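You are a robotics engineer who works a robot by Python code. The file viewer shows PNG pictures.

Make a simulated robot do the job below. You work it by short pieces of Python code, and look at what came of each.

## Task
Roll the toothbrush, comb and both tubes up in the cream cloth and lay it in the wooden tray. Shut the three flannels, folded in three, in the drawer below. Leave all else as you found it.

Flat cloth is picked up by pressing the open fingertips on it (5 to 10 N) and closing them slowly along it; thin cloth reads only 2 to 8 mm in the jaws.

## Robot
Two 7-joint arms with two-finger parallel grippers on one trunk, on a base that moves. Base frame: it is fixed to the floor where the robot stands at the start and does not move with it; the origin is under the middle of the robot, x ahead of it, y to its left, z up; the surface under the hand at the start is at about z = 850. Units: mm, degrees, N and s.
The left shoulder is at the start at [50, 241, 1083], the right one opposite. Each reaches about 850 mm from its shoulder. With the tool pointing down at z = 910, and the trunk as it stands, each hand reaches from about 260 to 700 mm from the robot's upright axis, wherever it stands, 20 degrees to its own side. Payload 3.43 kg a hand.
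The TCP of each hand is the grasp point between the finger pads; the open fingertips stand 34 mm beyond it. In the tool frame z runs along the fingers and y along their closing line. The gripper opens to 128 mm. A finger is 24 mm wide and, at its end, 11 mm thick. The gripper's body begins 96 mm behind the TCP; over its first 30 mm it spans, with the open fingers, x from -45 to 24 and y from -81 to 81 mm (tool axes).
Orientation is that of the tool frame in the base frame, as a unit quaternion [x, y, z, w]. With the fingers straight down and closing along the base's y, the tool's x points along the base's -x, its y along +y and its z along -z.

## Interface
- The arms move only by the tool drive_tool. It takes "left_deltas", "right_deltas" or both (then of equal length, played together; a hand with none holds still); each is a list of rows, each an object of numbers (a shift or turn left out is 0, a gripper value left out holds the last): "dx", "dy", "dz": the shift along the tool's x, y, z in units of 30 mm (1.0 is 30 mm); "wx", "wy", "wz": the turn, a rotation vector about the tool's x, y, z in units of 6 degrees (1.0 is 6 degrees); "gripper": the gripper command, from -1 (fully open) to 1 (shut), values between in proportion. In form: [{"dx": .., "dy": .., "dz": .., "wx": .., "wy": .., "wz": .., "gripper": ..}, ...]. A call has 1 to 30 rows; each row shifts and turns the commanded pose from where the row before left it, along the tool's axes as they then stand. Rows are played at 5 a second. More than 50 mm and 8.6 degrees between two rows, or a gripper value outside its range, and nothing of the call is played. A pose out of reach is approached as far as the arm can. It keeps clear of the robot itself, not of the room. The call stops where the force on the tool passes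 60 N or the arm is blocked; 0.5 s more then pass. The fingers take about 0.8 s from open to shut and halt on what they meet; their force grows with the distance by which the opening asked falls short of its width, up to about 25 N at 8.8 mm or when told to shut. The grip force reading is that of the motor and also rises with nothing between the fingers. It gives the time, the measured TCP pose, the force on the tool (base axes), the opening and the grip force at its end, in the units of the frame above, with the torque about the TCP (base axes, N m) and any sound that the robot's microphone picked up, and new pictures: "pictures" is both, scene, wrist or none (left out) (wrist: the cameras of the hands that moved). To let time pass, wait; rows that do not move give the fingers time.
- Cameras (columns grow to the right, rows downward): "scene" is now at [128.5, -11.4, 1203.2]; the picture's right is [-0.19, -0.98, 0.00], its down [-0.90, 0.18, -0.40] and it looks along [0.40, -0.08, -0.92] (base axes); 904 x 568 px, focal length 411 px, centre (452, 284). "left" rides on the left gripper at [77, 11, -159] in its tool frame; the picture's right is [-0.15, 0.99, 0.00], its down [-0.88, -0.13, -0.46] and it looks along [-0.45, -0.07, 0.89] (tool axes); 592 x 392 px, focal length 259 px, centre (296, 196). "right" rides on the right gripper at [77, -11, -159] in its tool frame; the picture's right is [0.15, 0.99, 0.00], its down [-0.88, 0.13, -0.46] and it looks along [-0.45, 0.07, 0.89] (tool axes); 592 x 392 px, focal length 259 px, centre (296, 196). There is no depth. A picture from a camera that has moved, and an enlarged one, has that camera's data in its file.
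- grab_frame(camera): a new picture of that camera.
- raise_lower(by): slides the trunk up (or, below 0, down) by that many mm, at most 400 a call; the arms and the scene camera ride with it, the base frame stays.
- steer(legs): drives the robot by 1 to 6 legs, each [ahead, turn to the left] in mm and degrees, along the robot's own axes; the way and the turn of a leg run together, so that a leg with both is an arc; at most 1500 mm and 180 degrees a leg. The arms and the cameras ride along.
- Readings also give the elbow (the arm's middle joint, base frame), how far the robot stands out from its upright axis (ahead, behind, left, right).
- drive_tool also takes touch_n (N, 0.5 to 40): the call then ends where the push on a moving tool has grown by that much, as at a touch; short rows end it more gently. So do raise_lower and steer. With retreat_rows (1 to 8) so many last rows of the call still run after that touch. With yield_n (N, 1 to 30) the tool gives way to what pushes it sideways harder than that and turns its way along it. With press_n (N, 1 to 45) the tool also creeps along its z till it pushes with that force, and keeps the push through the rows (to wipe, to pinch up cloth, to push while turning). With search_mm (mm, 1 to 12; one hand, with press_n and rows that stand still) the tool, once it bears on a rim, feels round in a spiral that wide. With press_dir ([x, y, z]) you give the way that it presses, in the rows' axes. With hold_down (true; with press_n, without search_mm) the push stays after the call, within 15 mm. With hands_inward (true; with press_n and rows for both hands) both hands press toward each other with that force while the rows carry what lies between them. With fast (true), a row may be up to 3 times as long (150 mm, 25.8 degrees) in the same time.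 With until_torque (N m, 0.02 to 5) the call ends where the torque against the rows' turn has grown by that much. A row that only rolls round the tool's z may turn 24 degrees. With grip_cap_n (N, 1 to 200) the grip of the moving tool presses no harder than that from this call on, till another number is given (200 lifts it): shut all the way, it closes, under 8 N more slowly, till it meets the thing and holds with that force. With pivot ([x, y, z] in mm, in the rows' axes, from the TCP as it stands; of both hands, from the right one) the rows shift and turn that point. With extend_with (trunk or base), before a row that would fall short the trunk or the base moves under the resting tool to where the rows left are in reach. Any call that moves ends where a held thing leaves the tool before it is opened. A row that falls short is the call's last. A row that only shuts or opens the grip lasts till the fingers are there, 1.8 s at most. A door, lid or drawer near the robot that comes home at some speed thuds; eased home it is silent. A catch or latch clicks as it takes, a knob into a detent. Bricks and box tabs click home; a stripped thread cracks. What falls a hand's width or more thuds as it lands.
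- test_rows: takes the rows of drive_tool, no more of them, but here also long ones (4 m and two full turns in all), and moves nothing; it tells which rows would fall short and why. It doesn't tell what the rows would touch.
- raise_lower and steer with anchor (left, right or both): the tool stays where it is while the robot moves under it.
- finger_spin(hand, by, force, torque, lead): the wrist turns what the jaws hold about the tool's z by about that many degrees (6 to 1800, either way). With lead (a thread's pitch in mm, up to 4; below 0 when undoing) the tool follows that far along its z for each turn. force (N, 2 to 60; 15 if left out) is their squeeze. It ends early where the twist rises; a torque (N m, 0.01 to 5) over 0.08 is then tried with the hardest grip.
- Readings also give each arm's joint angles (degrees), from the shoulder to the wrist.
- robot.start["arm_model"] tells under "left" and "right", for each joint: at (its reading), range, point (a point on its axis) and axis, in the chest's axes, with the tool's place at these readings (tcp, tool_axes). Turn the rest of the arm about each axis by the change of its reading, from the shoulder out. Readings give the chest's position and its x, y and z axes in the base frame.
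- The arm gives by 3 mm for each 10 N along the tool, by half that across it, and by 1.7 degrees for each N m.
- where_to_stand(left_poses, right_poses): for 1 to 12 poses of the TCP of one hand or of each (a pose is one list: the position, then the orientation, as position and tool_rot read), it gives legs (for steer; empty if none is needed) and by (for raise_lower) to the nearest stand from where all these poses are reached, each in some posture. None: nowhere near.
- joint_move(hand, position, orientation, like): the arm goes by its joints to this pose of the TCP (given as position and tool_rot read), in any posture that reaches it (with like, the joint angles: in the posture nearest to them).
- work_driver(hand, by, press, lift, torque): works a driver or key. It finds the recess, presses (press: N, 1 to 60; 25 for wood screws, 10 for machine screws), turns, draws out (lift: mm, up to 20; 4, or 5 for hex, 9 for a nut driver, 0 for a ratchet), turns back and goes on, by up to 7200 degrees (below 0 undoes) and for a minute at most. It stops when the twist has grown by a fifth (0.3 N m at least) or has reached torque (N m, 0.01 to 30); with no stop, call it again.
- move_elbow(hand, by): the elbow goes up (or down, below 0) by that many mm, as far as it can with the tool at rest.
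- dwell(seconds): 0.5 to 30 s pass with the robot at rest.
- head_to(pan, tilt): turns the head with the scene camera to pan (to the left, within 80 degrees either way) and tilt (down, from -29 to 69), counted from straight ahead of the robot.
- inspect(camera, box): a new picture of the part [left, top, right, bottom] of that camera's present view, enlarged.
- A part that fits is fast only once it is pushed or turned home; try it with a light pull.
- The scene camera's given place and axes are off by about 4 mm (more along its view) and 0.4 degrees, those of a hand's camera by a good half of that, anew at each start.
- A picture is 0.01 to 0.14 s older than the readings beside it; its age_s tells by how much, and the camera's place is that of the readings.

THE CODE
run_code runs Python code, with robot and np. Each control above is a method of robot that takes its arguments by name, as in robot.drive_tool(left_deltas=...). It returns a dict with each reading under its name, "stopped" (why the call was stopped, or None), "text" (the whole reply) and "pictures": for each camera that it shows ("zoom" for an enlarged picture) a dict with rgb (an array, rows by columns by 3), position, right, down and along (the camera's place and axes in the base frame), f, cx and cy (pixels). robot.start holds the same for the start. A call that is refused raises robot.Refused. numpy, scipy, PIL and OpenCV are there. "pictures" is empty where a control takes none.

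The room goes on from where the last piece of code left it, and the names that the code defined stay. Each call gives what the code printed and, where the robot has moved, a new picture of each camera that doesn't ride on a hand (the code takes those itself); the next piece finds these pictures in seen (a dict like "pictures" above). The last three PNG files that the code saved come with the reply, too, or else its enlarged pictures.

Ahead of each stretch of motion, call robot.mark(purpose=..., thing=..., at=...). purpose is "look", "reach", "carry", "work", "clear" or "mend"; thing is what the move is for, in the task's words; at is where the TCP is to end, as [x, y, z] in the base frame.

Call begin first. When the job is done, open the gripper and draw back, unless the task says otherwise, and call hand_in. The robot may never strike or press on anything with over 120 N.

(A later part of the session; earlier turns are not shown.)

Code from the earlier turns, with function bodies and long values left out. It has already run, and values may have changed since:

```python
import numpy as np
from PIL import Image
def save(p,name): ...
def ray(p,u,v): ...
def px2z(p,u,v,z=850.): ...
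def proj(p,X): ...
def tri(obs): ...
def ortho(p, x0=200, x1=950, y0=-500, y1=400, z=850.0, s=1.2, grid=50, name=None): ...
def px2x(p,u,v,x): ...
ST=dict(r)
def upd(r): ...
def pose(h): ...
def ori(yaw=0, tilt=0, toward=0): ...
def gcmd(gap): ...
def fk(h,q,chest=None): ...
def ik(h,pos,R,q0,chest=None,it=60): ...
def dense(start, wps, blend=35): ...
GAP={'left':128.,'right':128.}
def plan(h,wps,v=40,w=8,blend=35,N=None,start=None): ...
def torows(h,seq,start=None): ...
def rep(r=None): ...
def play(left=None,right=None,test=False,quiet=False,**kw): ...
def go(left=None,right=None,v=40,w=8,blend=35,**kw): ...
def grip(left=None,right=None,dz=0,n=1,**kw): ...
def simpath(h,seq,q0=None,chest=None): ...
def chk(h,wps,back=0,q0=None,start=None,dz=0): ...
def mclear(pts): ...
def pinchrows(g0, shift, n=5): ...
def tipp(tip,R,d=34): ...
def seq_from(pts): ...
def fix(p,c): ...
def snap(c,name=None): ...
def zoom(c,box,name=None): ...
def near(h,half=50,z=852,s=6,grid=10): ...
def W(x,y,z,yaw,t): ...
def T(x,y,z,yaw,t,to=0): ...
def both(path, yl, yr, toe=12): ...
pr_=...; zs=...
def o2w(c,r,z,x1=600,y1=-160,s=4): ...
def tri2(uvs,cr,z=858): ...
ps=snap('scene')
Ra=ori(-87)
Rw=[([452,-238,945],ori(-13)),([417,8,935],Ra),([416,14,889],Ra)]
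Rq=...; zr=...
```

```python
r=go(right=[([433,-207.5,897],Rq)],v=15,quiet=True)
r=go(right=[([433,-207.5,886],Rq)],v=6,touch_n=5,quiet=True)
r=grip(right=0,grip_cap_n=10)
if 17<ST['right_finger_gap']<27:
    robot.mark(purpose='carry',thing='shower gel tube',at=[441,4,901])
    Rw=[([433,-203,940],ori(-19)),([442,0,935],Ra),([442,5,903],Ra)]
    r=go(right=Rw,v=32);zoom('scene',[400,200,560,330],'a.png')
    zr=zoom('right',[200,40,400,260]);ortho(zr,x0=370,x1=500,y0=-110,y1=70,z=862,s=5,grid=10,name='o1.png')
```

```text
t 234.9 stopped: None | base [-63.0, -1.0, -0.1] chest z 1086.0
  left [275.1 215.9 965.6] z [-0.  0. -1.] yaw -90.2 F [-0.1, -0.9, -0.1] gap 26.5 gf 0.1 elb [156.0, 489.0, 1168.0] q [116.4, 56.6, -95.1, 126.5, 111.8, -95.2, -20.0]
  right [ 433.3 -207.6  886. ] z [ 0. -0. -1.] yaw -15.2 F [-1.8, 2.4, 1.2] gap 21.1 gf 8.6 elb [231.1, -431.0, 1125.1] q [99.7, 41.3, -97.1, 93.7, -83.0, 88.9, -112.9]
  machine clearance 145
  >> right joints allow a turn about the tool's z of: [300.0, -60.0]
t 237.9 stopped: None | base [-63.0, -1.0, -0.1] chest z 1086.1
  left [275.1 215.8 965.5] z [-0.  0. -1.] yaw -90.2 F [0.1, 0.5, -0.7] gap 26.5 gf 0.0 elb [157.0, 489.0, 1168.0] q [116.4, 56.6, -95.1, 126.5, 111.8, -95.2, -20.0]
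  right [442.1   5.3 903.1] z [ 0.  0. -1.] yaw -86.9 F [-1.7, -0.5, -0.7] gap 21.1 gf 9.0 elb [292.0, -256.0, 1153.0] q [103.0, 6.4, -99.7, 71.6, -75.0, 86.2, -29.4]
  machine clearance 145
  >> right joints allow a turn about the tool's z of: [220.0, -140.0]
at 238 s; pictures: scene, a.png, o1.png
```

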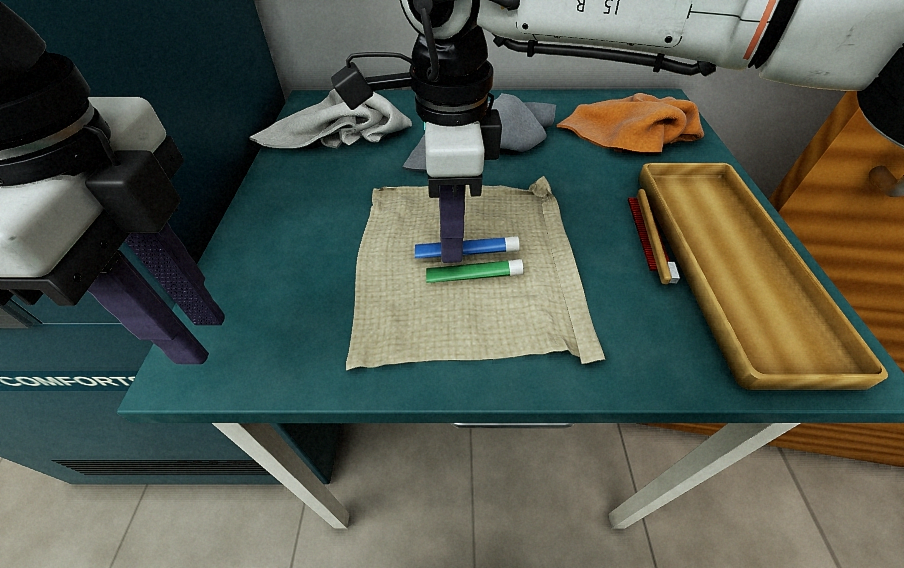

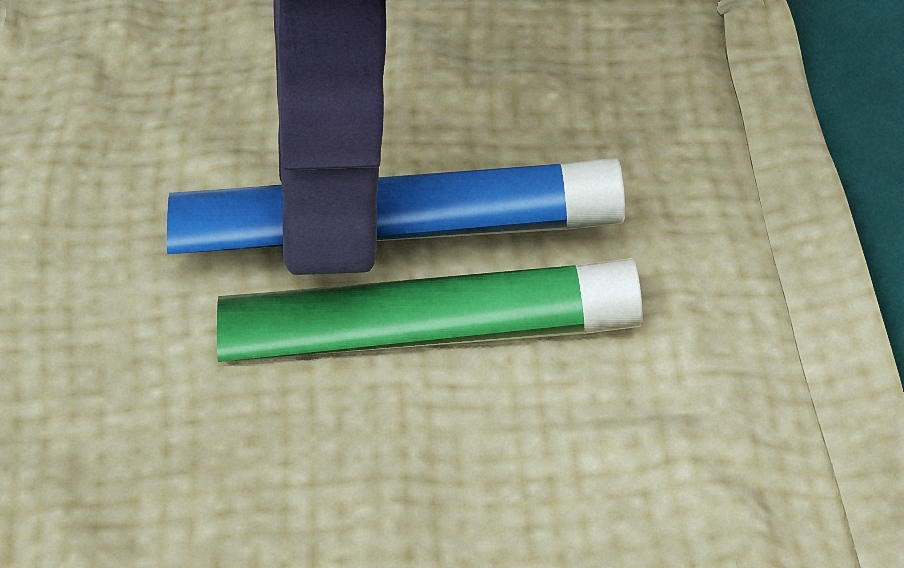

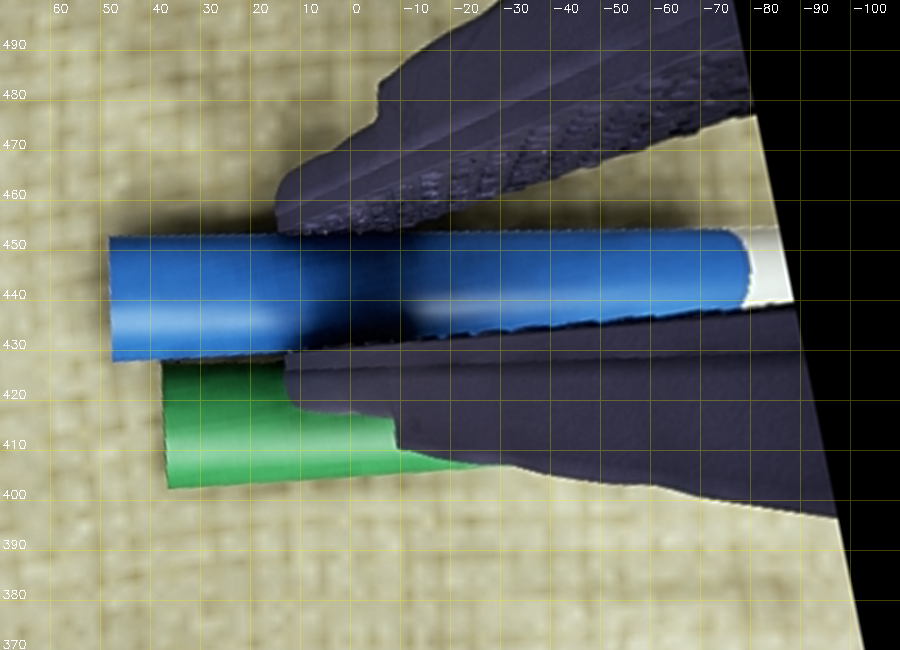

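```python
go(right=[([441.5,5,899],Ra)],quiet=True)
robot.mark(purpose='clear',thing='shower gel tube',at=[441,5,899])
grip(right=32,quiet=True)
robot.mark(purpose='reach',thing='toothbrush',at=[470,-252,891])
Rq=ori(-5)
r=go(right=[([441.5,3,940],Ra),([470,-251,940],Rq,18),([470,-251,920],Rq)])
zr=zoom('right',[200,40,400,260]);ortho(zr,x0=380,x1=590,y0=-300,y1=-200,z=864,s=4.5,grid=10,name='o1.png');zoom('scene',[400,200,560,330],'a.png');
```

```text
t 242.5 stopped: None | base [-63.0, -1.0, -0.1] chest z 1085.1
  left [275.1 215.9 965.6] z [-0.  0. -1.] yaw -90.2 F [-0.5, 0.2, -1.7] gap 26.5 gf 0.0 elb [156.0, 489.0, 1167.0] q [116.5, 56.6, -95.0, 126.4, 111.9, -95.3, -20.0]
  right [ 470.2 -251.3  920.7] z [-0.  0. -1.] yaw -5.2 F [0.5, 0.6, 0.4] gap 19.1 gf 0.1 elb [230.0, -430.0, 1135.0] q [102.3, 41.2, -95.9, 81.8, -81.1, 93.5, -134.4]
  machine clearance 145
  >> right joints allow a turn about the tool's z of: [310.0, -30.0]
at 243 s; pictures: scene, o1.png, a.png
```

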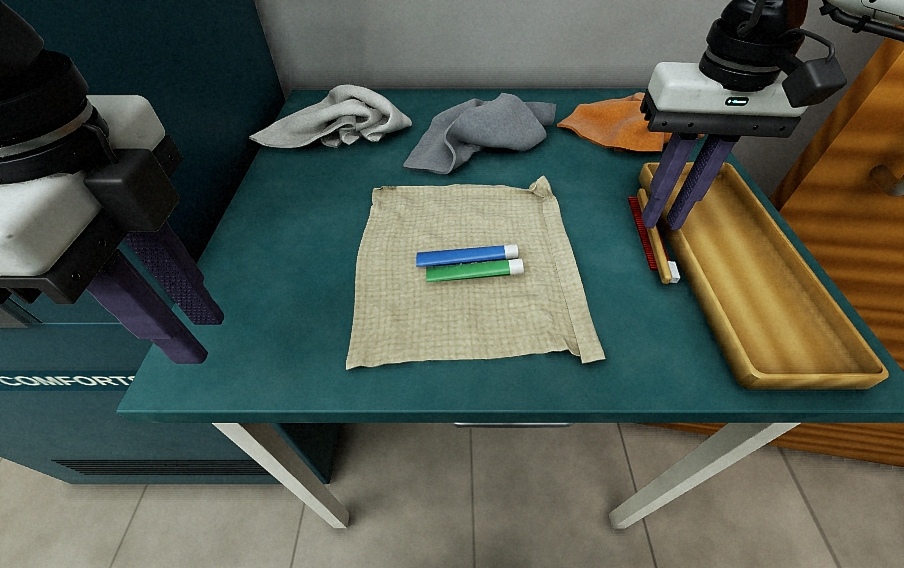

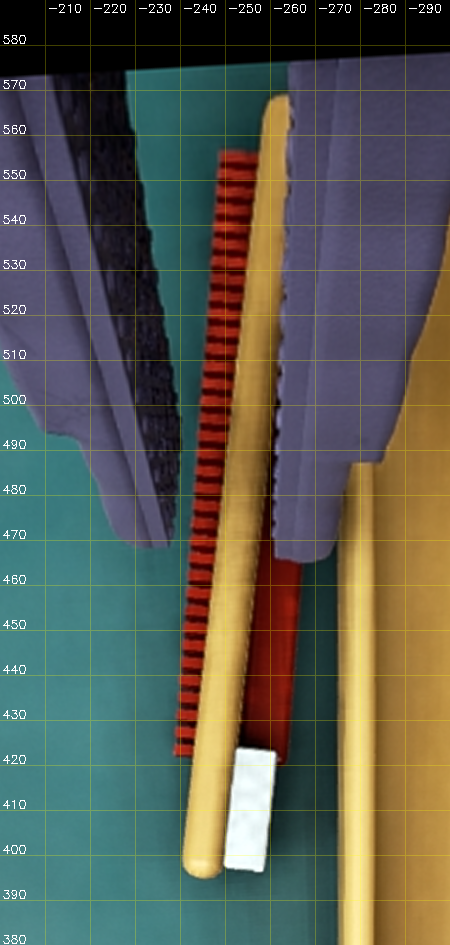

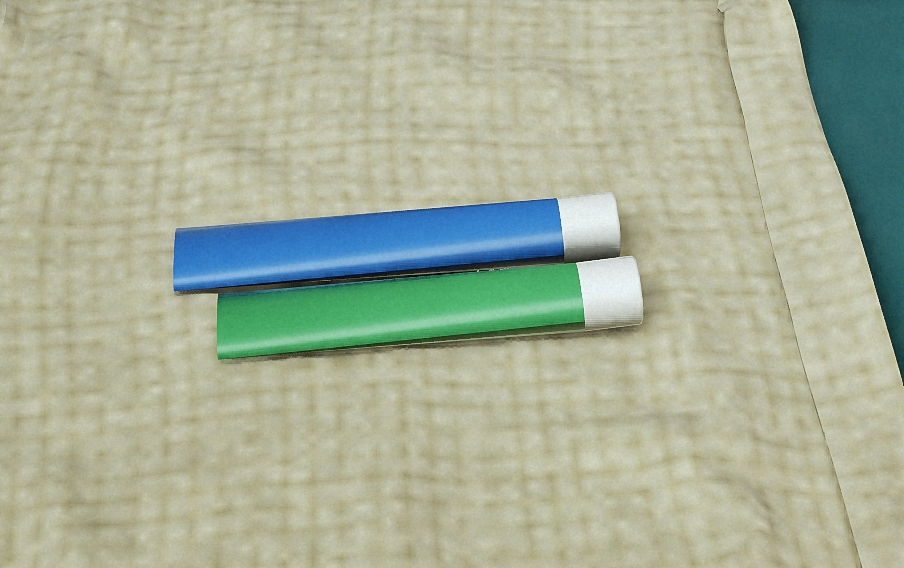

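```python
r=go(right=[([470,-252.3,900],Rq)],v=12,quiet=True)
r=go(right=[([470,-252.3,886],Rq)],v=4,touch_n=5)
z0=pose('right')[0][2]
if z0<893:
    r=grip(right=0,grip_cap_n=12,dz=-0.8,quiet=True)
    robot.mark(purpose='carry',thing='toothbrush',at=[429,-2,903])
    r=go(right=[([470,-232,z0-1],Rq)],v=8)
    zoom('right',[200,40,400,260],'b.png')
    if 6<ST['right_finger_gap']<15:
        Rb=ori(-87,5,-87)
        r=go(right=[([470,-230,940],ori(-8)),([430,-4,940],Rb),([429.5,-1,904],Rb)],v=32)
        zoom('scene',[400,200,560,330],'a.png');zoom('right',[200,40,400,260],'c.png')
```

```text
t 245.3 stopped: stopped in row 5 (right hand): the force on the tool changed by as much as was asked; the commanded pose now lies on the row's line, as far along as the tool got | base [-63.0, -1.0, -0.1] chest z 1085.0
  left [275.  215.9 965.5] z [-0.  0. -1.] yaw -90.2 F [0.1, 0.3, -1.4] gap 26.5 gf 0.0 elb [156.0, 489.0, 1167.0] q [116.5, 56.6, -95.0, 126.4, 111.9, -95.3, -20.0]
  right [ 470.2 -252.3  889.9] z [ 0.  0. -1.] yaw -5.2 F [-0.6, 0.0, -2.3] gap 19.1 gf 0.0 elb [230.0, -433.0, 1122.0] q [99.2, 41.9, -96.7, 83.0, -83.2, 90.3, -134.0]
  machine clearance 145
  >> right joints allow a turn about the tool's z of: [310.0, -30.0]
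  >> stopped in row 5 (right hand): the force on the tool changed by as much as was asked; the commanded pose now lies on the row's line, as far along as the tool got
t 247.6 stopped: None | base [-63.0, -1.0, -0.1] chest z 1085.1
  left [274.8 215.9 965.6] z [ 0.  0. -1.] yaw -90.2 F [0.1, 0.3, -1.3] gap 26.5 gf 0.1 elb [156.0, 489.0, 1167.0] q [116.5, 56.6, -95.1, 126.4, 111.9, -95.3, -20.0]
  right [ 469.9 -232.5  889.8] z [ 0. -0. -1.] yaw -4.8 F [-1.7, -0.2, 3.4] gap 8.1 gf 16.8 elb [238.0, -423.0, 1122.0] q [99.0, 39.5, -96.4, 83.1, -83.2, 90.2, -131.9]
  machine clearance 145
  >> right joints allow a turn about the tool's z of: [300.0, -40.0]
t 250.9 stopped: None | base [-63.0, -1.0, -0.1] chest z 1084.4
  left [275.1 215.9 965.6] z [-0.  0. -1.] yaw -90.2 F [0.3, 0.1, -1.0] gap 26.5 gf 0.1 elb [156.0, 489.0, 1167.0] q [116.6, 56.6, -95.0, 126.3, 112.0, -95.4, -20.1]
  right [430.   -0.6 902.1] z [ 0.01 -0.08 -1.  ] yaw -87.2 F [-1.6, -0.8, -0.9] gap 8.1 gf 16.8 elb [292.0, -249.0, 1152.0] q [103.1, 5.2, -99.1, 73.4, -77.5, 90.4, -26.1]
  machine clearance 145
  >> right joints allow a turn about the tool's z of: [220.0, -140.0]
at 251 s; pictures: scene, b.png, a.png, c.png
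```

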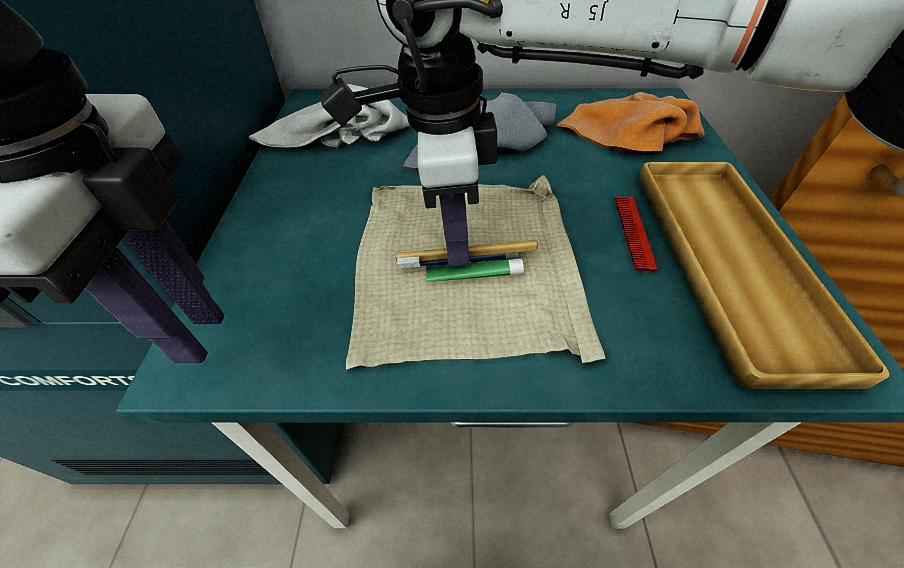

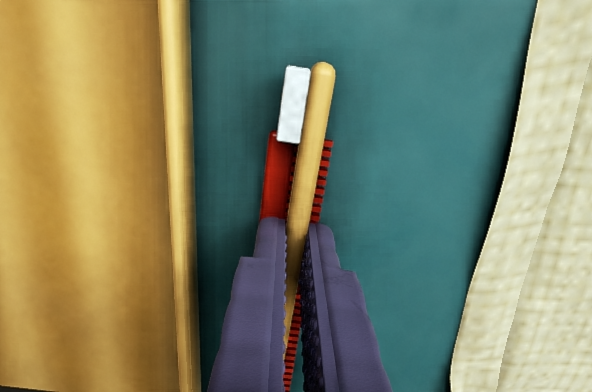

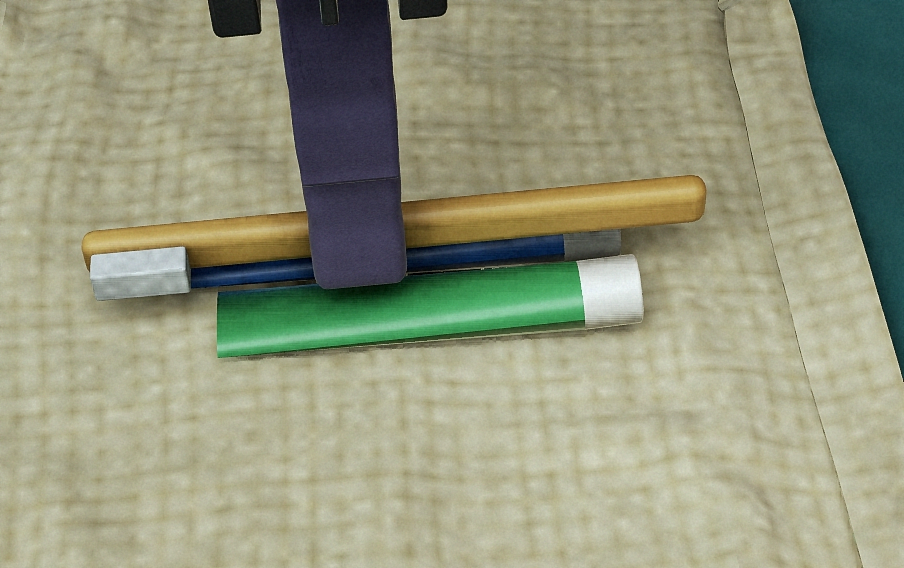

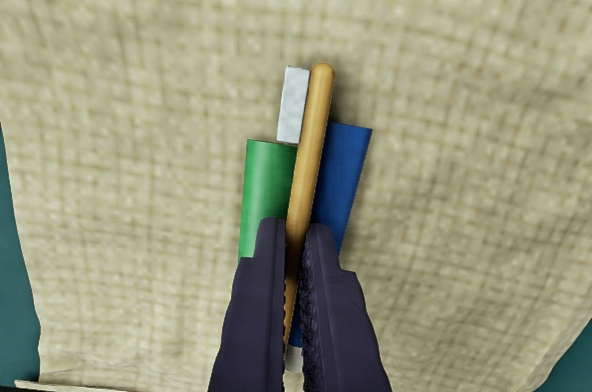

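```python
ps=snap('scene')
c=[px2z(ps,*q,855) for q in((615,198),(633,197),(635,270),(657,269))];print(np.array(c))
go(right=[([430,-1,900],Rb)],quiet=True)
robot.mark(purpose='clear',thing='toothbrush',at=[430,-1,900])
grip(right=20,quiet=True)
cc=np.mean(c,0);d=(c[0]+c[1]-c[2]-c[3]);az=np.degrees(np.arctan2(d[1],d[0]));print(cc,az)
robot.mark(purpose='reach',thing='comb',at=[485,-235,885])
Rq=ori(-4.5)
r=go(right=[([430,-1,940],Rb),([485,-234.5,940],Rq,42),([485,-234.5,905],Rq)])
zr=zoom('right',[200,40,400,260]);ortho(zr,x0=400,x1=590,y0=-290,y1=-190,z=855,s=4.5,grid=10,name='o1.png');zoom('scene',[380,200,560,330],'a.png');
```

```text
[[ 558.03 -227.82  855.  ]
 [ 560.32 -254.08  855.  ]
 [ 420.31 -217.    855.  ]
 [ 421.97 -244.09  855.  ]]
[ 490.16 -235.75  855.  ] -4.308412078927906
t 255.5 stopped: None | base [-63.0, -1.0, -0.1] chest z 1085.8
  left [275.  215.9 965.6] z [-0.  0. -1.] yaw -90.2 F [1.0, 0.4, -1.2] gap 26.5 gf 0.1 elb [156.0, 489.0, 1168.0] q [116.5, 56.6, -95.1, 126.4, 111.8, -95.3, -20.0]
  right [ 484.7 -234.7  905.8] z [ 0.   -0.01 -1.  ] yaw -4.5 F [-0.4, 1.2, -0.1] gap 41.0 gf 0.0 elb [244.0, -414.0, 1126.0] q [99.4, 37.4, -94.7, 78.2, -83.3, 92.5, -134.9]
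  machine clearance 145
  >> right joints allow a turn about the tool's z of: [310.0, -30.0]
at 255 s; pictures: scene, o1.png, a.png
```

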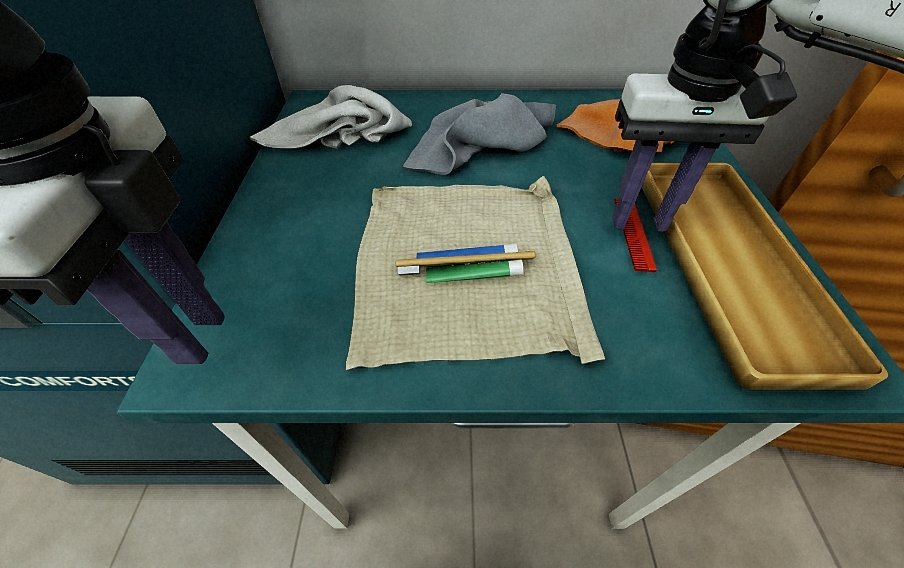

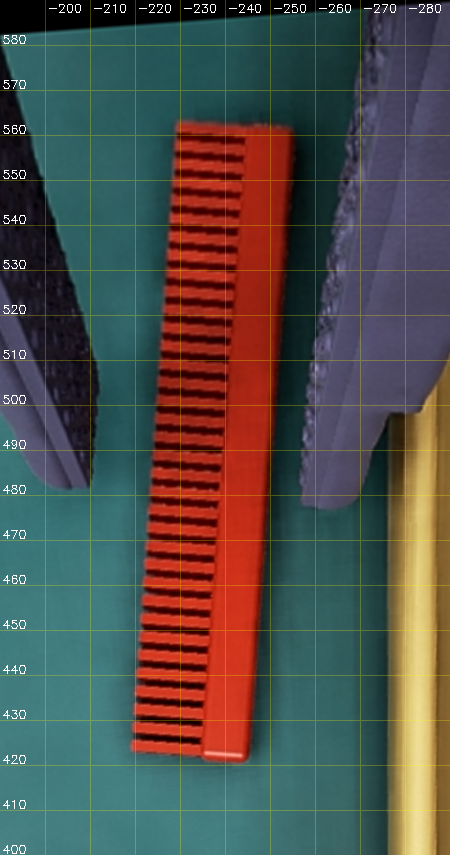

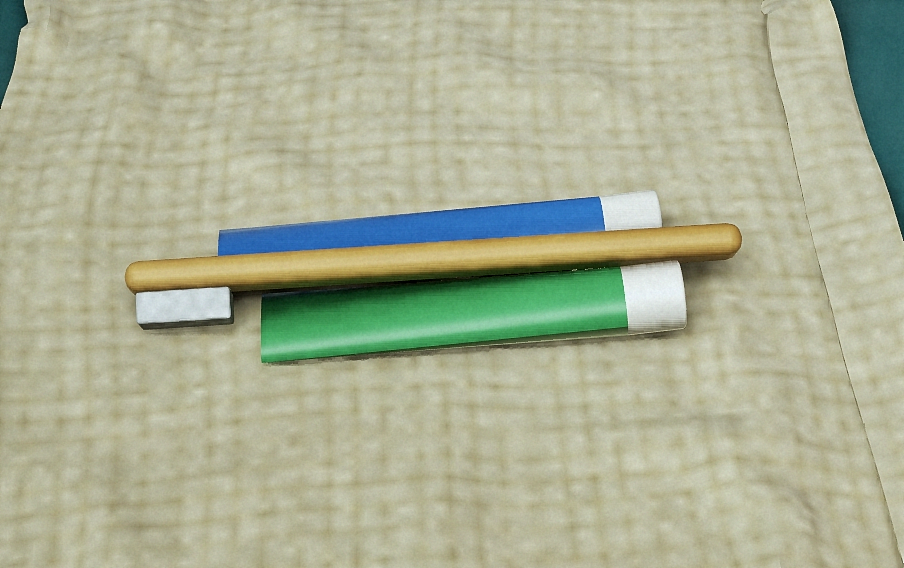

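```python
go(right=[([490,-237,885],Rq,36)],v=14,quiet=True)
r=grip(right=0,grip_cap_n=10,quiet=True)
print(ST['right_finger_gap'])
if 20<ST['right_finger_gap']<30:
    robot.mark(purpose='carry',thing='comb',at=[429,-12,909])
    r=go(right=[([488,-233,935],ori(-8)),([429,-14,945],Rb),([429,-11,914],Rb)],v=32,quiet=True)
    r=go(right=[([429,-11,903],Rb)],v=4,touch_n=5)
    zoom('scene',[380,200,560,330],'a.png');zoom('right',[200,40,400,260],'c.png')
```

```text
25.4
t 262.2 stopped: None | base [-63.0, -1.0, -0.1] chest z 1085.5
  left [274.9 215.8 965.6] z [ 0.  0. -1.] yaw -90.2 F [0.6, 0.7, -0.5] gap 26.5 gf 0.2 elb [156.0, 489.0, 1167.0] q [116.5, 56.6, -95.1, 126.4, 111.8, -95.3, -20.0]
  right [428.7 -11.4 904. ] z [ 0.   -0.08 -1.  ] yaw -87.2 F [-1.7, -0.4, 0.6] gap 25.4 gf 9.9 elb [291.0, -259.0, 1154.0] q [103.3, 7.0, -99.3, 75.0, -77.3, 90.5, -26.2]
  machine clearance 145
  >> right joints allow a turn about the tool's z of: [220.0, -140.0]
at 262 s; pictures: scene, a.png, c.png
```

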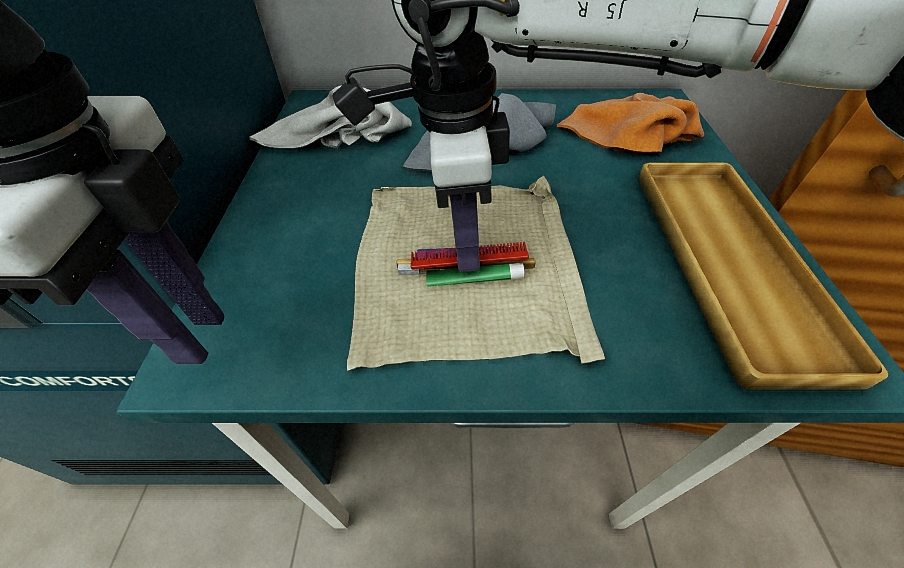

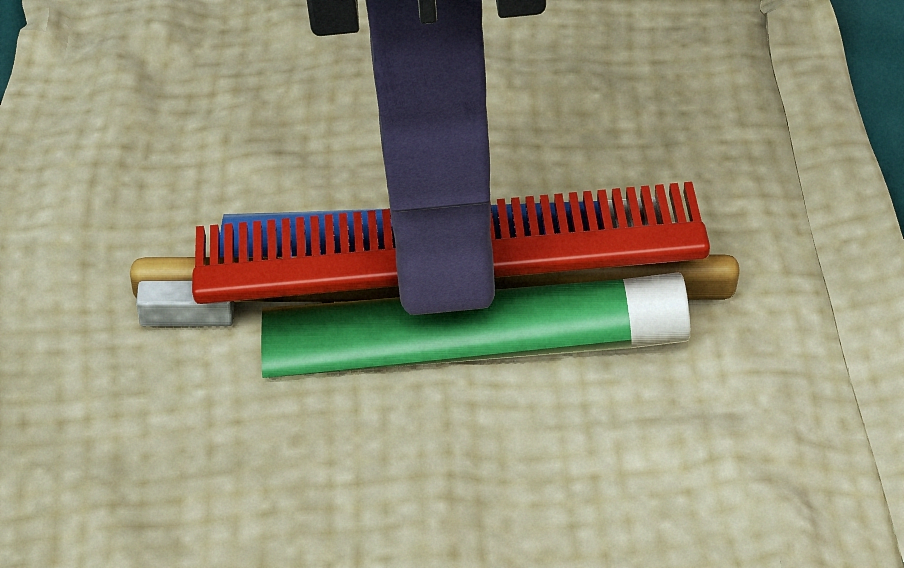

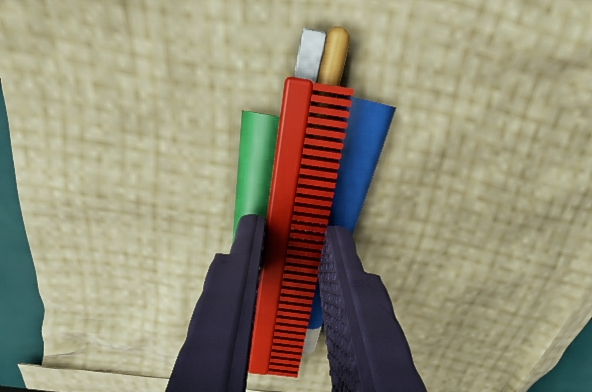

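```python
robot.mark(purpose='clear',thing='comb',at=[429,-11,904])
grip(right=36,quiet=True)
robot.mark(purpose='reach',thing='cream cloth, near edge',at=[322,-100,890])
Re=ori(-85.5)
Lw=[([300,120,950],Re,20),([307,92,930],Re),([307,92,890],Re)]
Rw=[([429,-12,945],Rb),([323,-100,940],Re,20),([323,-100,890],Re)]
print(chk('left',Lw),chk('right',Rw))
t=go(left=Lw,right=Rw,test=True)
if 'every row' in t:
    r=go(left=Lw,right=Rw)
    Image.fromarray(np.hstack([near('left'),near('right')])).save('o1.png')
    zs=zoom('scene',[380,200,560,330]);ortho(zs,x0=370,x1=500,y0=-120,y1=90,z=860,s=4,grid=10,name='o2.png')
```

```text
{'err': np.float64(0.0), 'clear': 119, 'q': array([ 107.,   31., -101.,  117.,  103.,  -82.,   -2.]), 'elb': array([ 252.,  385., 1164.]), 'qmin': array([ 107.,   31., -101.,  116.,  103.,  -94.,  -17.]), 'qmax': array([116.,  53., -95., 125., 112., -82.,  -2.])} {'err': np.float64(0.0), 'clear': 323, 'q': array([105.,  33., -99., 114., -79.,  85., -14.]), 'elb': array([ 252., -391., 1151.]), 'qmin': array([105.,   7., -99.,  74., -79.,  85., -27.]), 'qmax': array([109.,  33., -95., 114., -74.,  93., -14.])}
7 rows: every row is in reach
t 265.0 stopped: None | base [-63.0, -1.0, -0.1] chest z 1085.6
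  left [307.5  91.7 890. ] z [-0. -0. -1.] yaw -85.5 F [-0.3, 0.2, -0.3] gap 20.3 gf 0.0 elb [252.0, 386.0, 1161.0] q [106.7, 31.5, -100.3, 116.6, 102.3, -82.2, -2.5]
  right [322.1 -99.7 890.2] z [ 0.  0. -1.] yaw -85.7 F [-1.5, 0.2, 0.4] gap 19.4 gf 0.0 elb [252.0, -391.0, 1152.0] q [104.8, 32.5, -98.8, 114.5, -79.1, 84.2, -13.8]
  machine clearance 118
  >> left joints allow a turn about the tool's z of: [170.0, -200.0]
  >> right joints allow a turn about the tool's z of: [190.0, -160.0]
at 265 s; pictures: scene, o1.png, o2.png
```

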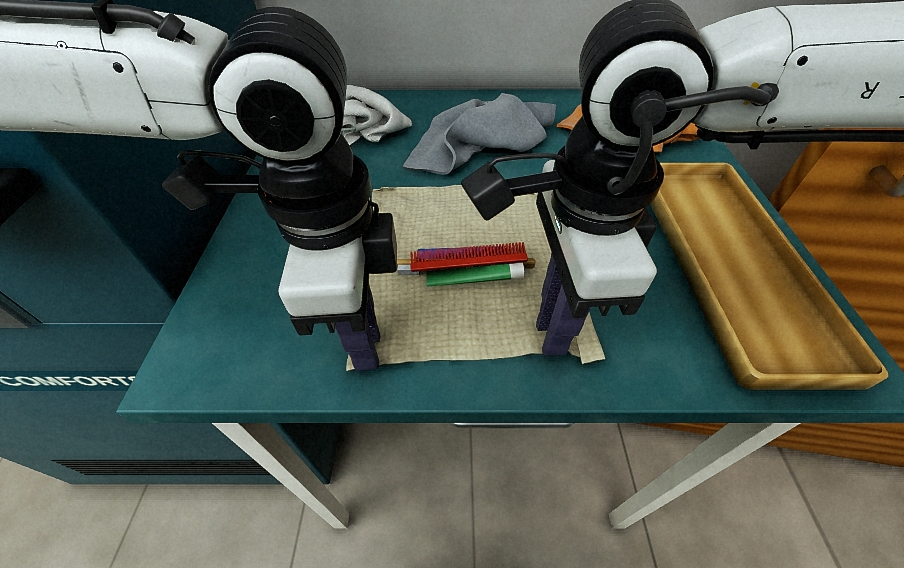

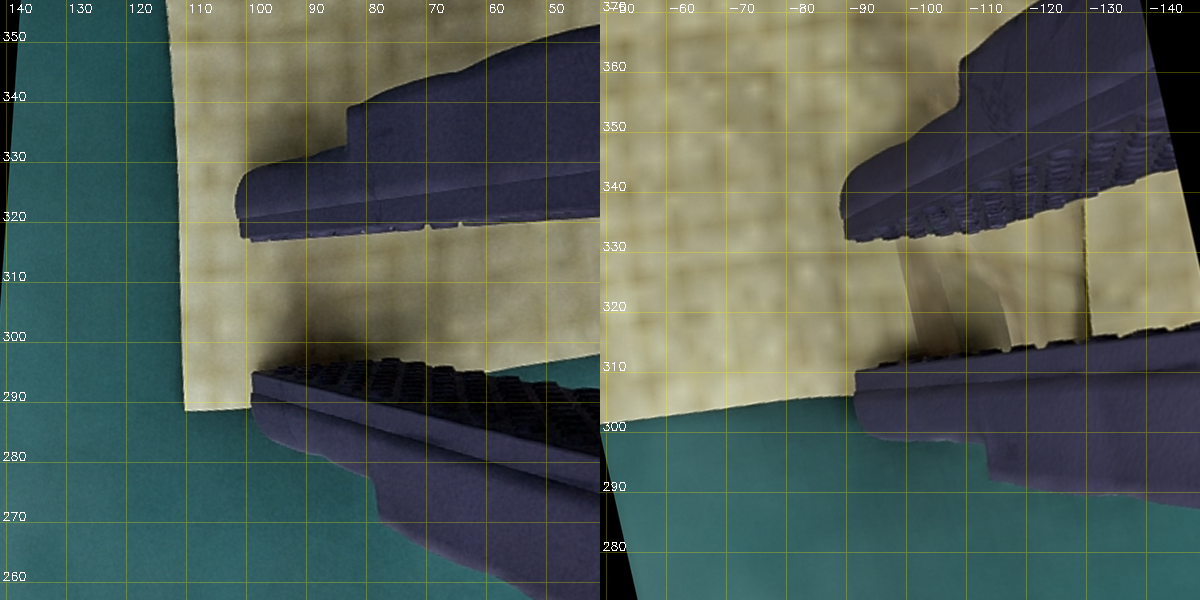

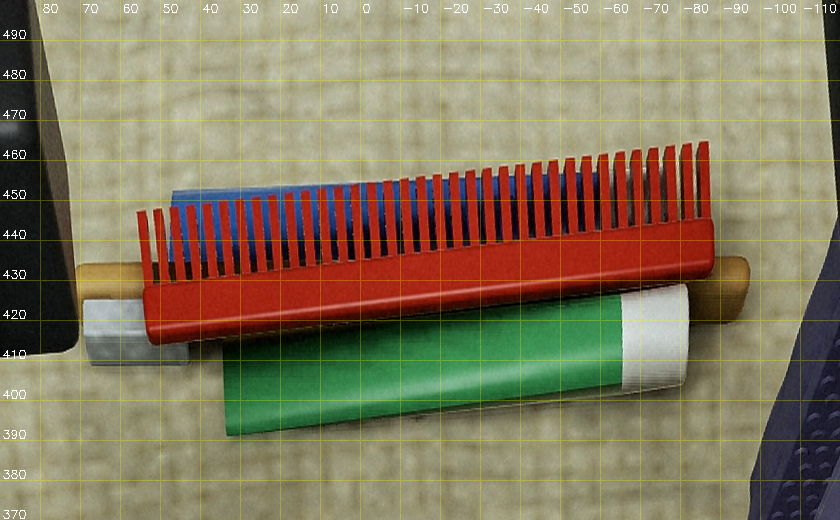

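```python
go(left=[([305.5,92,886],Re)],right=[([322.5,-100,886],Re)],quiet=True)
r=upd(robot.drive_tool(left_deltas=[{}]*3+pinchrows(20,8,3)+[{}]*2,right_deltas=[{}]*3+pinchrows(19.5,8,3)+[{}]*2,press_n=7,grip_cap_n=200));rep(r)
GAP.update(left=0,right=0)
arcL=[(314,859,0),(320,880,0),(336,904,0),(360,921,2),(390,927,5),(420,921,9),(446,903,13),(461,884,16),(467,869,17)]
arcR=[(331,859,0),(336,878,0),(350,900,0),(372,916,2),(399,921,5),(426,916,9),(449,901,13),(464,885,16),(470,872,17)]
Ls=seq_from([([x,92-2*i/8,z],ori(-85.5,t,184.5)) for i,(x,z,t) in enumerate(arcL)])
Rs=seq_from([([x,-100+1*i/8,z],ori(-85.5,t,184.5)) for i,(x,z,t) in enumerate(arcR)])
print([round(x[2]) for x in simpath('left',Ls)])
t=play(Ls,Rs,test=True)
if 'every row' in t and min(ST['left_finger_gap'],ST['right_finger_gap'])>0.8:
    robot.mark(purpose='work',thing='roll the things up in the cream cloth',at=list(Rs[-1][0]))
    r=play(Ls,Rs)
    zoom('scene',[330,200,610,340],'a.png');snap('left','b.png');snap('right','c.png')
```

```text
t 268.0 stopped: None | base [-63.0, -1.0, -0.1] chest z 1085.6
  left [312.4  92.4 885.3] z [ 0.01 -0.   -1.  ] yaw -85.4 F [-2.5, -0.5, 7.5] gap 2.2 gf 25.0 elb [254.0, 385.0, 1158.0] q [106.0, 31.2, -100.6, 116.0, 101.0, -82.1, -2.7]
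  right [329.5 -99.3 885.4] z [ 0.  0. -1.] yaw -85.4 F [-1.3, -0.6, 6.7] gap 2.2 gf 25.6 elb [254.0, -389.0, 1148.0] q [103.9, 32.2, -99.0, 112.8, -79.8, 84.0, -15.5]
  machine clearance 117
  >> left joints allow a turn about the tool's z of: [170.0, -200.0]
  >> right joints allow a turn about the tool's z of: [190.0, -150.0]
[117, 117, 114, 105, 94, 87, 91, 101, 107]
9 rows: every row is in reach
t 270.3 stopped: None | base [-63.0, -1.0, -0.1] chest z 1085.2
  left [477.5  91.4 896.8] z [-0.3  -0.02 -0.95] yaw -85.5 F [-0.8, -1.0, 0.4] gap 2.2 gf 25.1 elb [296.0, 261.0, 1119.0] q [96.9, 7.3, -98.0, 44.7, 111.4, -102.9, -47.2]
  right [480.6 -98.8 902.4] z [-0.29 -0.03 -0.96] yaw -85.5 F [-1.6, 0.1, -0.6] gap 2.2 gf 24.7 elb [297.0, -255.1, 1122.0] q [97.4, 6.2, -98.1, 43.0, -70.5, 104.9, -56.9]
  machine clearance 107
  >> left joints allow a turn about the tool's z of: [120.0, -230.0]
  >> right joints allow a turn about the tool's z of: [230.0, -110.0]
at 270 s; pictures: scene, a.png, b.png, c.png
```

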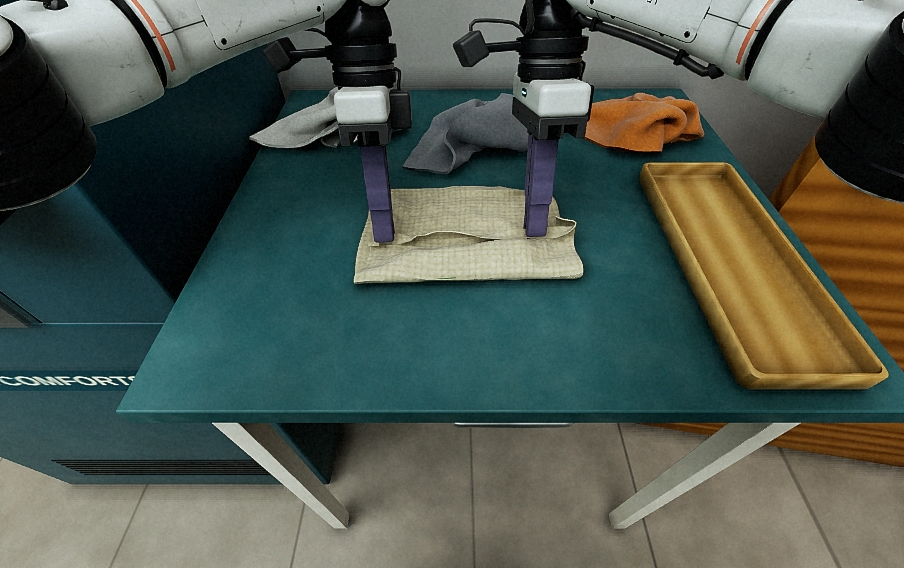

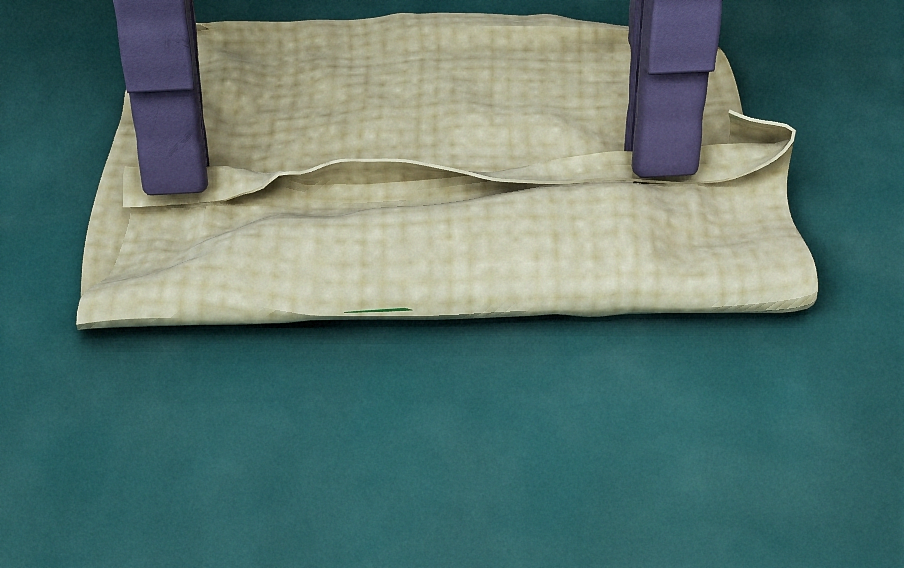

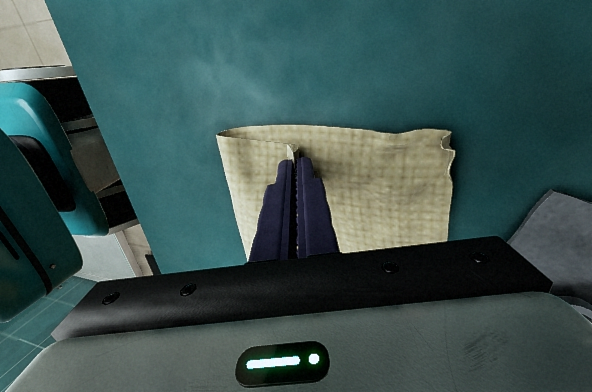

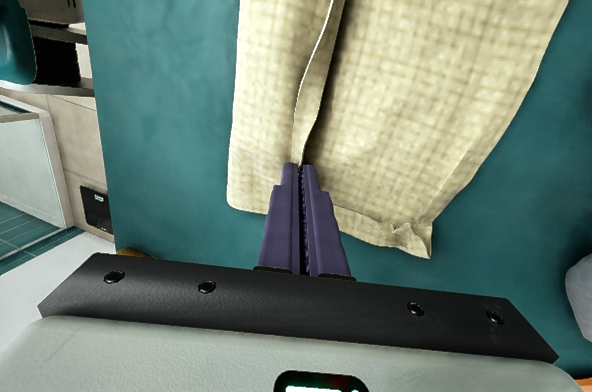

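```python
pl,Rl=pose('left');pr,Rr_=pose('right')
go(left=[(pl+[-3,0,-2],Rl)],right=[(pr+[-3,0,-4],Rr_)],quiet=True)
grip(left=21,right=21,quiet=True)
pl,Rl=pose('left');pr,Rr_=pose('right')
R8=ori(-88,4,180);Re=ori(-89)
robot.mark(purpose='reach',thing='cream cloth, far edge',at=[565,-90,905])
Lw=[(tipp([503,90,860],R8),R8),([545,90,925],Re),([568,92,912],Re)]
Rw=[(tipp([505,-98,862],R8),R8),([545,-96,925],Re),([566,-92,912],Re)]
print(chk('left',Lw),chk('right',Rw))
t=go(left=Lw,right=Rw,v=18,blend=10,test=True)
if 'every row' in t:
    r=go(left=Lw,right=Rw,v=18,blend=10)
    zs=zoom('scene',[330,160,610,330],'a.png');ortho(zs,x0=370,x1=620,y0=-170,y1=150,z=854,s=3,grid=20,name='o2.png')
    Image.fromarray(np.hstack([near('left'),near('right')])).save('o1.png')
```

```text
{'err': np.float64(0.3), 'clear': 97, 'q': array([ 98.,  -1., -99.,  28., 102., -93., -61.]), 'elb': array([ 295.,  217., 1128.]), 'qmin': array([ 98.,  -1., -99.,  28., 102., -99., -61.]), 'qmax': array([100.,  11., -98.,  54., 109., -92., -45.])} {'err': np.float64(0.2), 'clear': 424, 'q': array([ 99.,   0., -99.,  30., -78.,  93., -61.]), 'elb': array([ 296., -223., 1128.]), 'qmin': array([ 98.,   0., -99.,  30., -78.,  93., -61.]), 'qmax': array([100.,  11., -98.,  54., -72., 101., -50.])}
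7 rows: every row is in reach
t 278.3 stopped: None | base [-63.0, -1.0, -0.1] chest z 1084.7
  left [567.4  91.6 912.6] z [-0.  0. -1.] yaw -89.1 F [0.5, -0.2, -1.2] gap 21.2 gf 0.0 elb [295.0, 214.0, 1127.0] q [98.4, -1.4, -99.1, 26.9, 102.0, -93.6, -61.2]
  right [566.1 -91.7 911.9] z [-0. -0. -1.] yaw -89.1 F [0.5, 0.7, 0.0] gap 21.1 gf 0.0 elb [296.0, -221.0, 1127.0] q [98.4, -0.1, -98.5, 29.3, -78.4, 93.2, -61.7]
  machine clearance 144
  >> left joints allow a turn about the tool's z of: [110.0, -230.0]
  >> right joints allow a turn about the tool's z of: [230.0, -110.0]
at 278 s; pictures: scene, a.png, o2.png, o1.png
```

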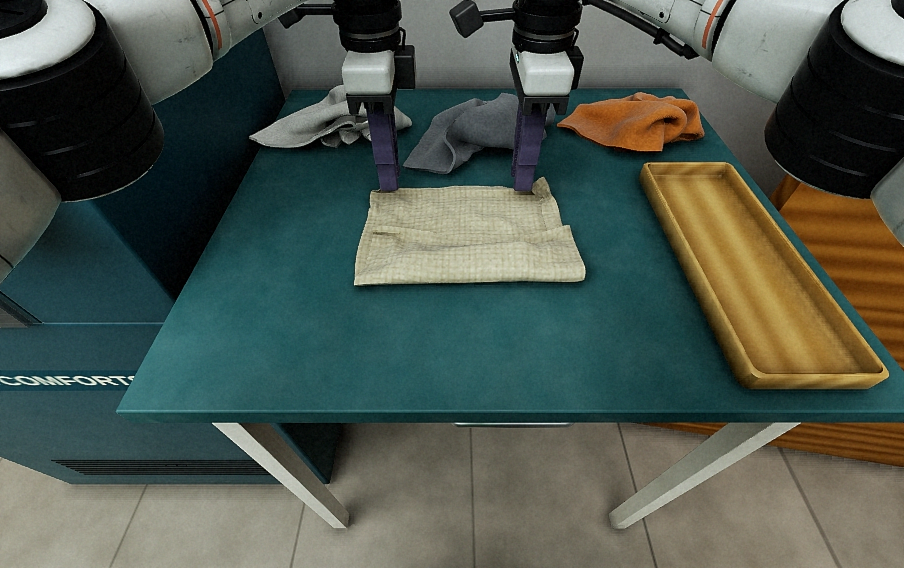

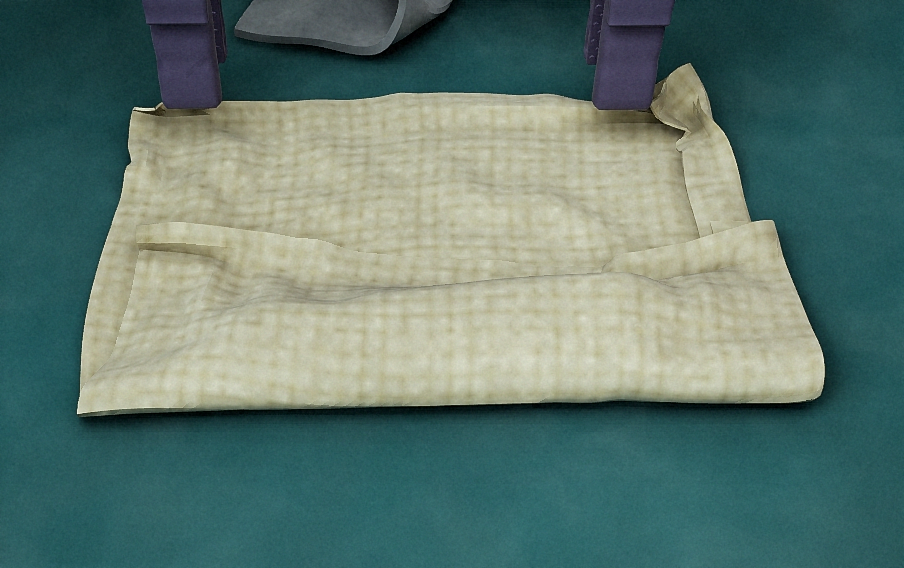

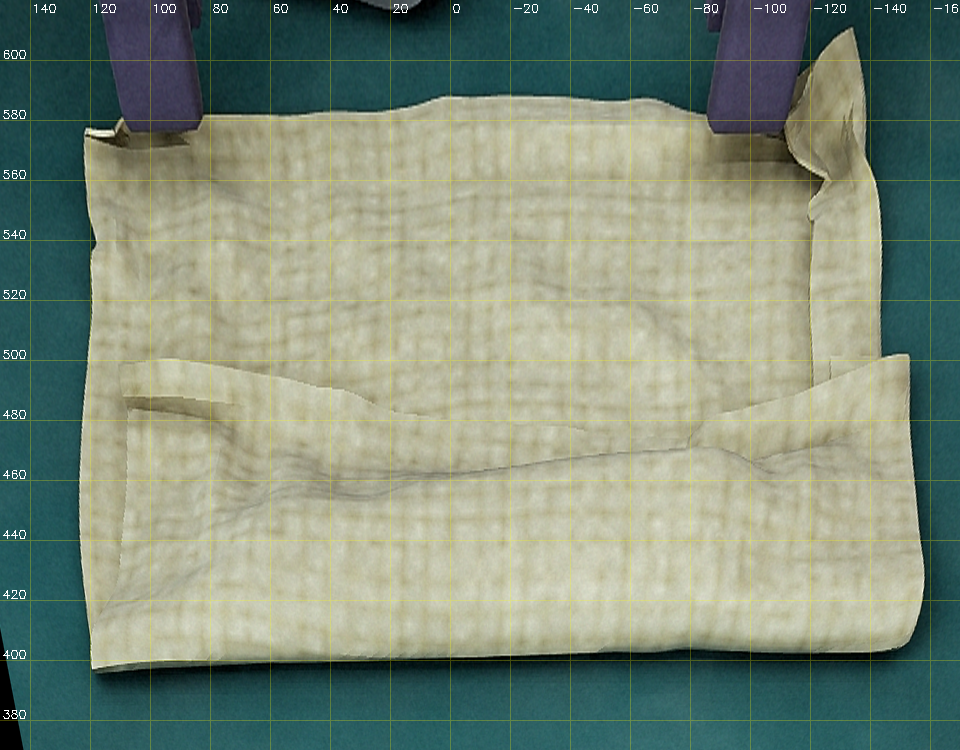

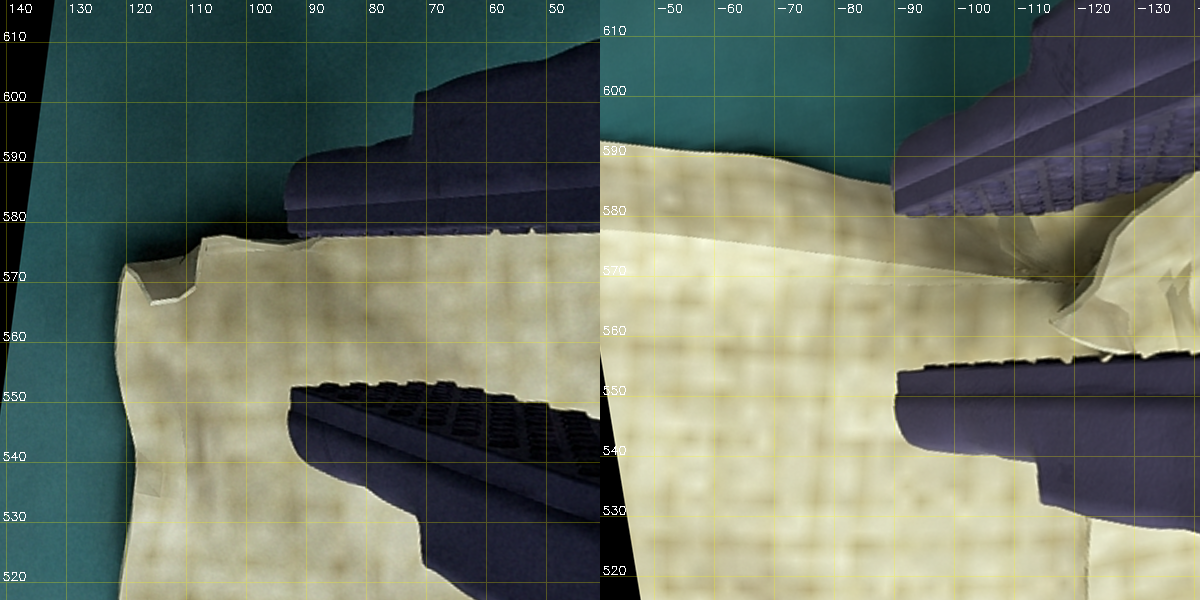

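```python
r=go(left=[([569,92,886.5],Re)],right=[([573,-90,886.5],Re)],v=14,quiet=True)
r=upd(robot.drive_tool(left_deltas=[{}]*3+pinchrows(21,-8,3)+[{}]*2,right_deltas=[{}]*3+pinchrows(21,-8,3)+[{}]*2,press_n=6));rep(r)
GAP.update(left=0,right=0)
Image.fromarray(np.hstack([near('left'),near('right')])).save('o1.png')
arc=[(561,859,0),(554,884,2),(536,912,6),(508,934,11),(474,944,17),(440,940,23),(410,922,28),(389,896,32),(380,876,34),(378,865,34)]
Ls=seq_from([([x-1,92-1*i/9,z],ori(-89,t,1)) for i,(x,z,t) in enumerate(arc)])
Rs=seq_from([([x+3+2*i/9,-90+1*i/9,z],ori(-89,t,1)) for i,(x,z,t) in enumerate(arc)])
print([round(x[2]) for x in simpath('left',Ls)])
t=play(Ls,Rs,test=True)
if 'every row' in t and min(ST['left_finger_gap'],ST['right_finger_gap'])>0.8:
    robot.mark(purpose='work',thing='roll the things up in the cream cloth',at=list(Rs[-1][0]))
    r=play(Ls,Rs)
    zoom('scene',[330,200,610,340],'a.png');snap('right','c.png')
```

```text
t 281.4 stopped: None | base [-63.0, -1.0, -0.1] chest z 1084.7
  left [562.   91.3 885.1] z [ 0. -0. -1.] yaw -89.0 F [3.4, 0.3, 6.1] gap 3.1 gf 7.6 elb [297.0, 235.0, 1115.0] q [96.2, 2.5, -98.6, 35.3, 100.3, -90.0, -56.7]
  right [565.7 -90.4 885.3] z [ 0.01  0.   -1.  ] yaw -88.9 F [2.4, 0.2, 5.7] gap 2.5 gf 5.0 elb [297.0, -229.0, 1115.0] q [96.2, 1.4, -99.0, 32.9, -79.4, 89.9, -60.1]
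  machine clearance 126
  >> left joints allow a turn about the tool's z of: [110.0, -230.0]
  >> right joints allow a turn about the tool's z of: [230.0, -110.0]
[126, 112, 95, 91, 101, 119, 134, 139, 133, 130]
10 rows: every row is in reach
t 283.9 stopped: None | base [-63.0, -1.0, -0.1] chest z 1085.2
  left [357.2  91.2 890.1] z [ 0.56  0.01 -0.83] yaw -89.0 F [0.3, -0.1, -0.9] gap 3.1 gf 7.1 elb [255.0, 378.0, 1167.0] q [108.2, 29.6, -106.8, 132.7, 63.2, -82.4, 17.8]
  right [362.6 -89.3 891.6] z [ 0.55  0.01 -0.83] yaw -89.0 F [-2.4, 0.1, 0.2] gap 2.5 gf 4.0 elb [254.0, -380.0, 1167.0] q [108.4, 30.2, -106.7, 131.7, -116.3, 80.9, 14.7]
  machine clearance 128
  >> left joints allow a turn about the tool's z of: [210.0, -180.0]
  >> right joints allow a turn about the tool's z of: [180.0, -210.0]
at 284 s; pictures: scene, o1.png, a.png, c.png
```

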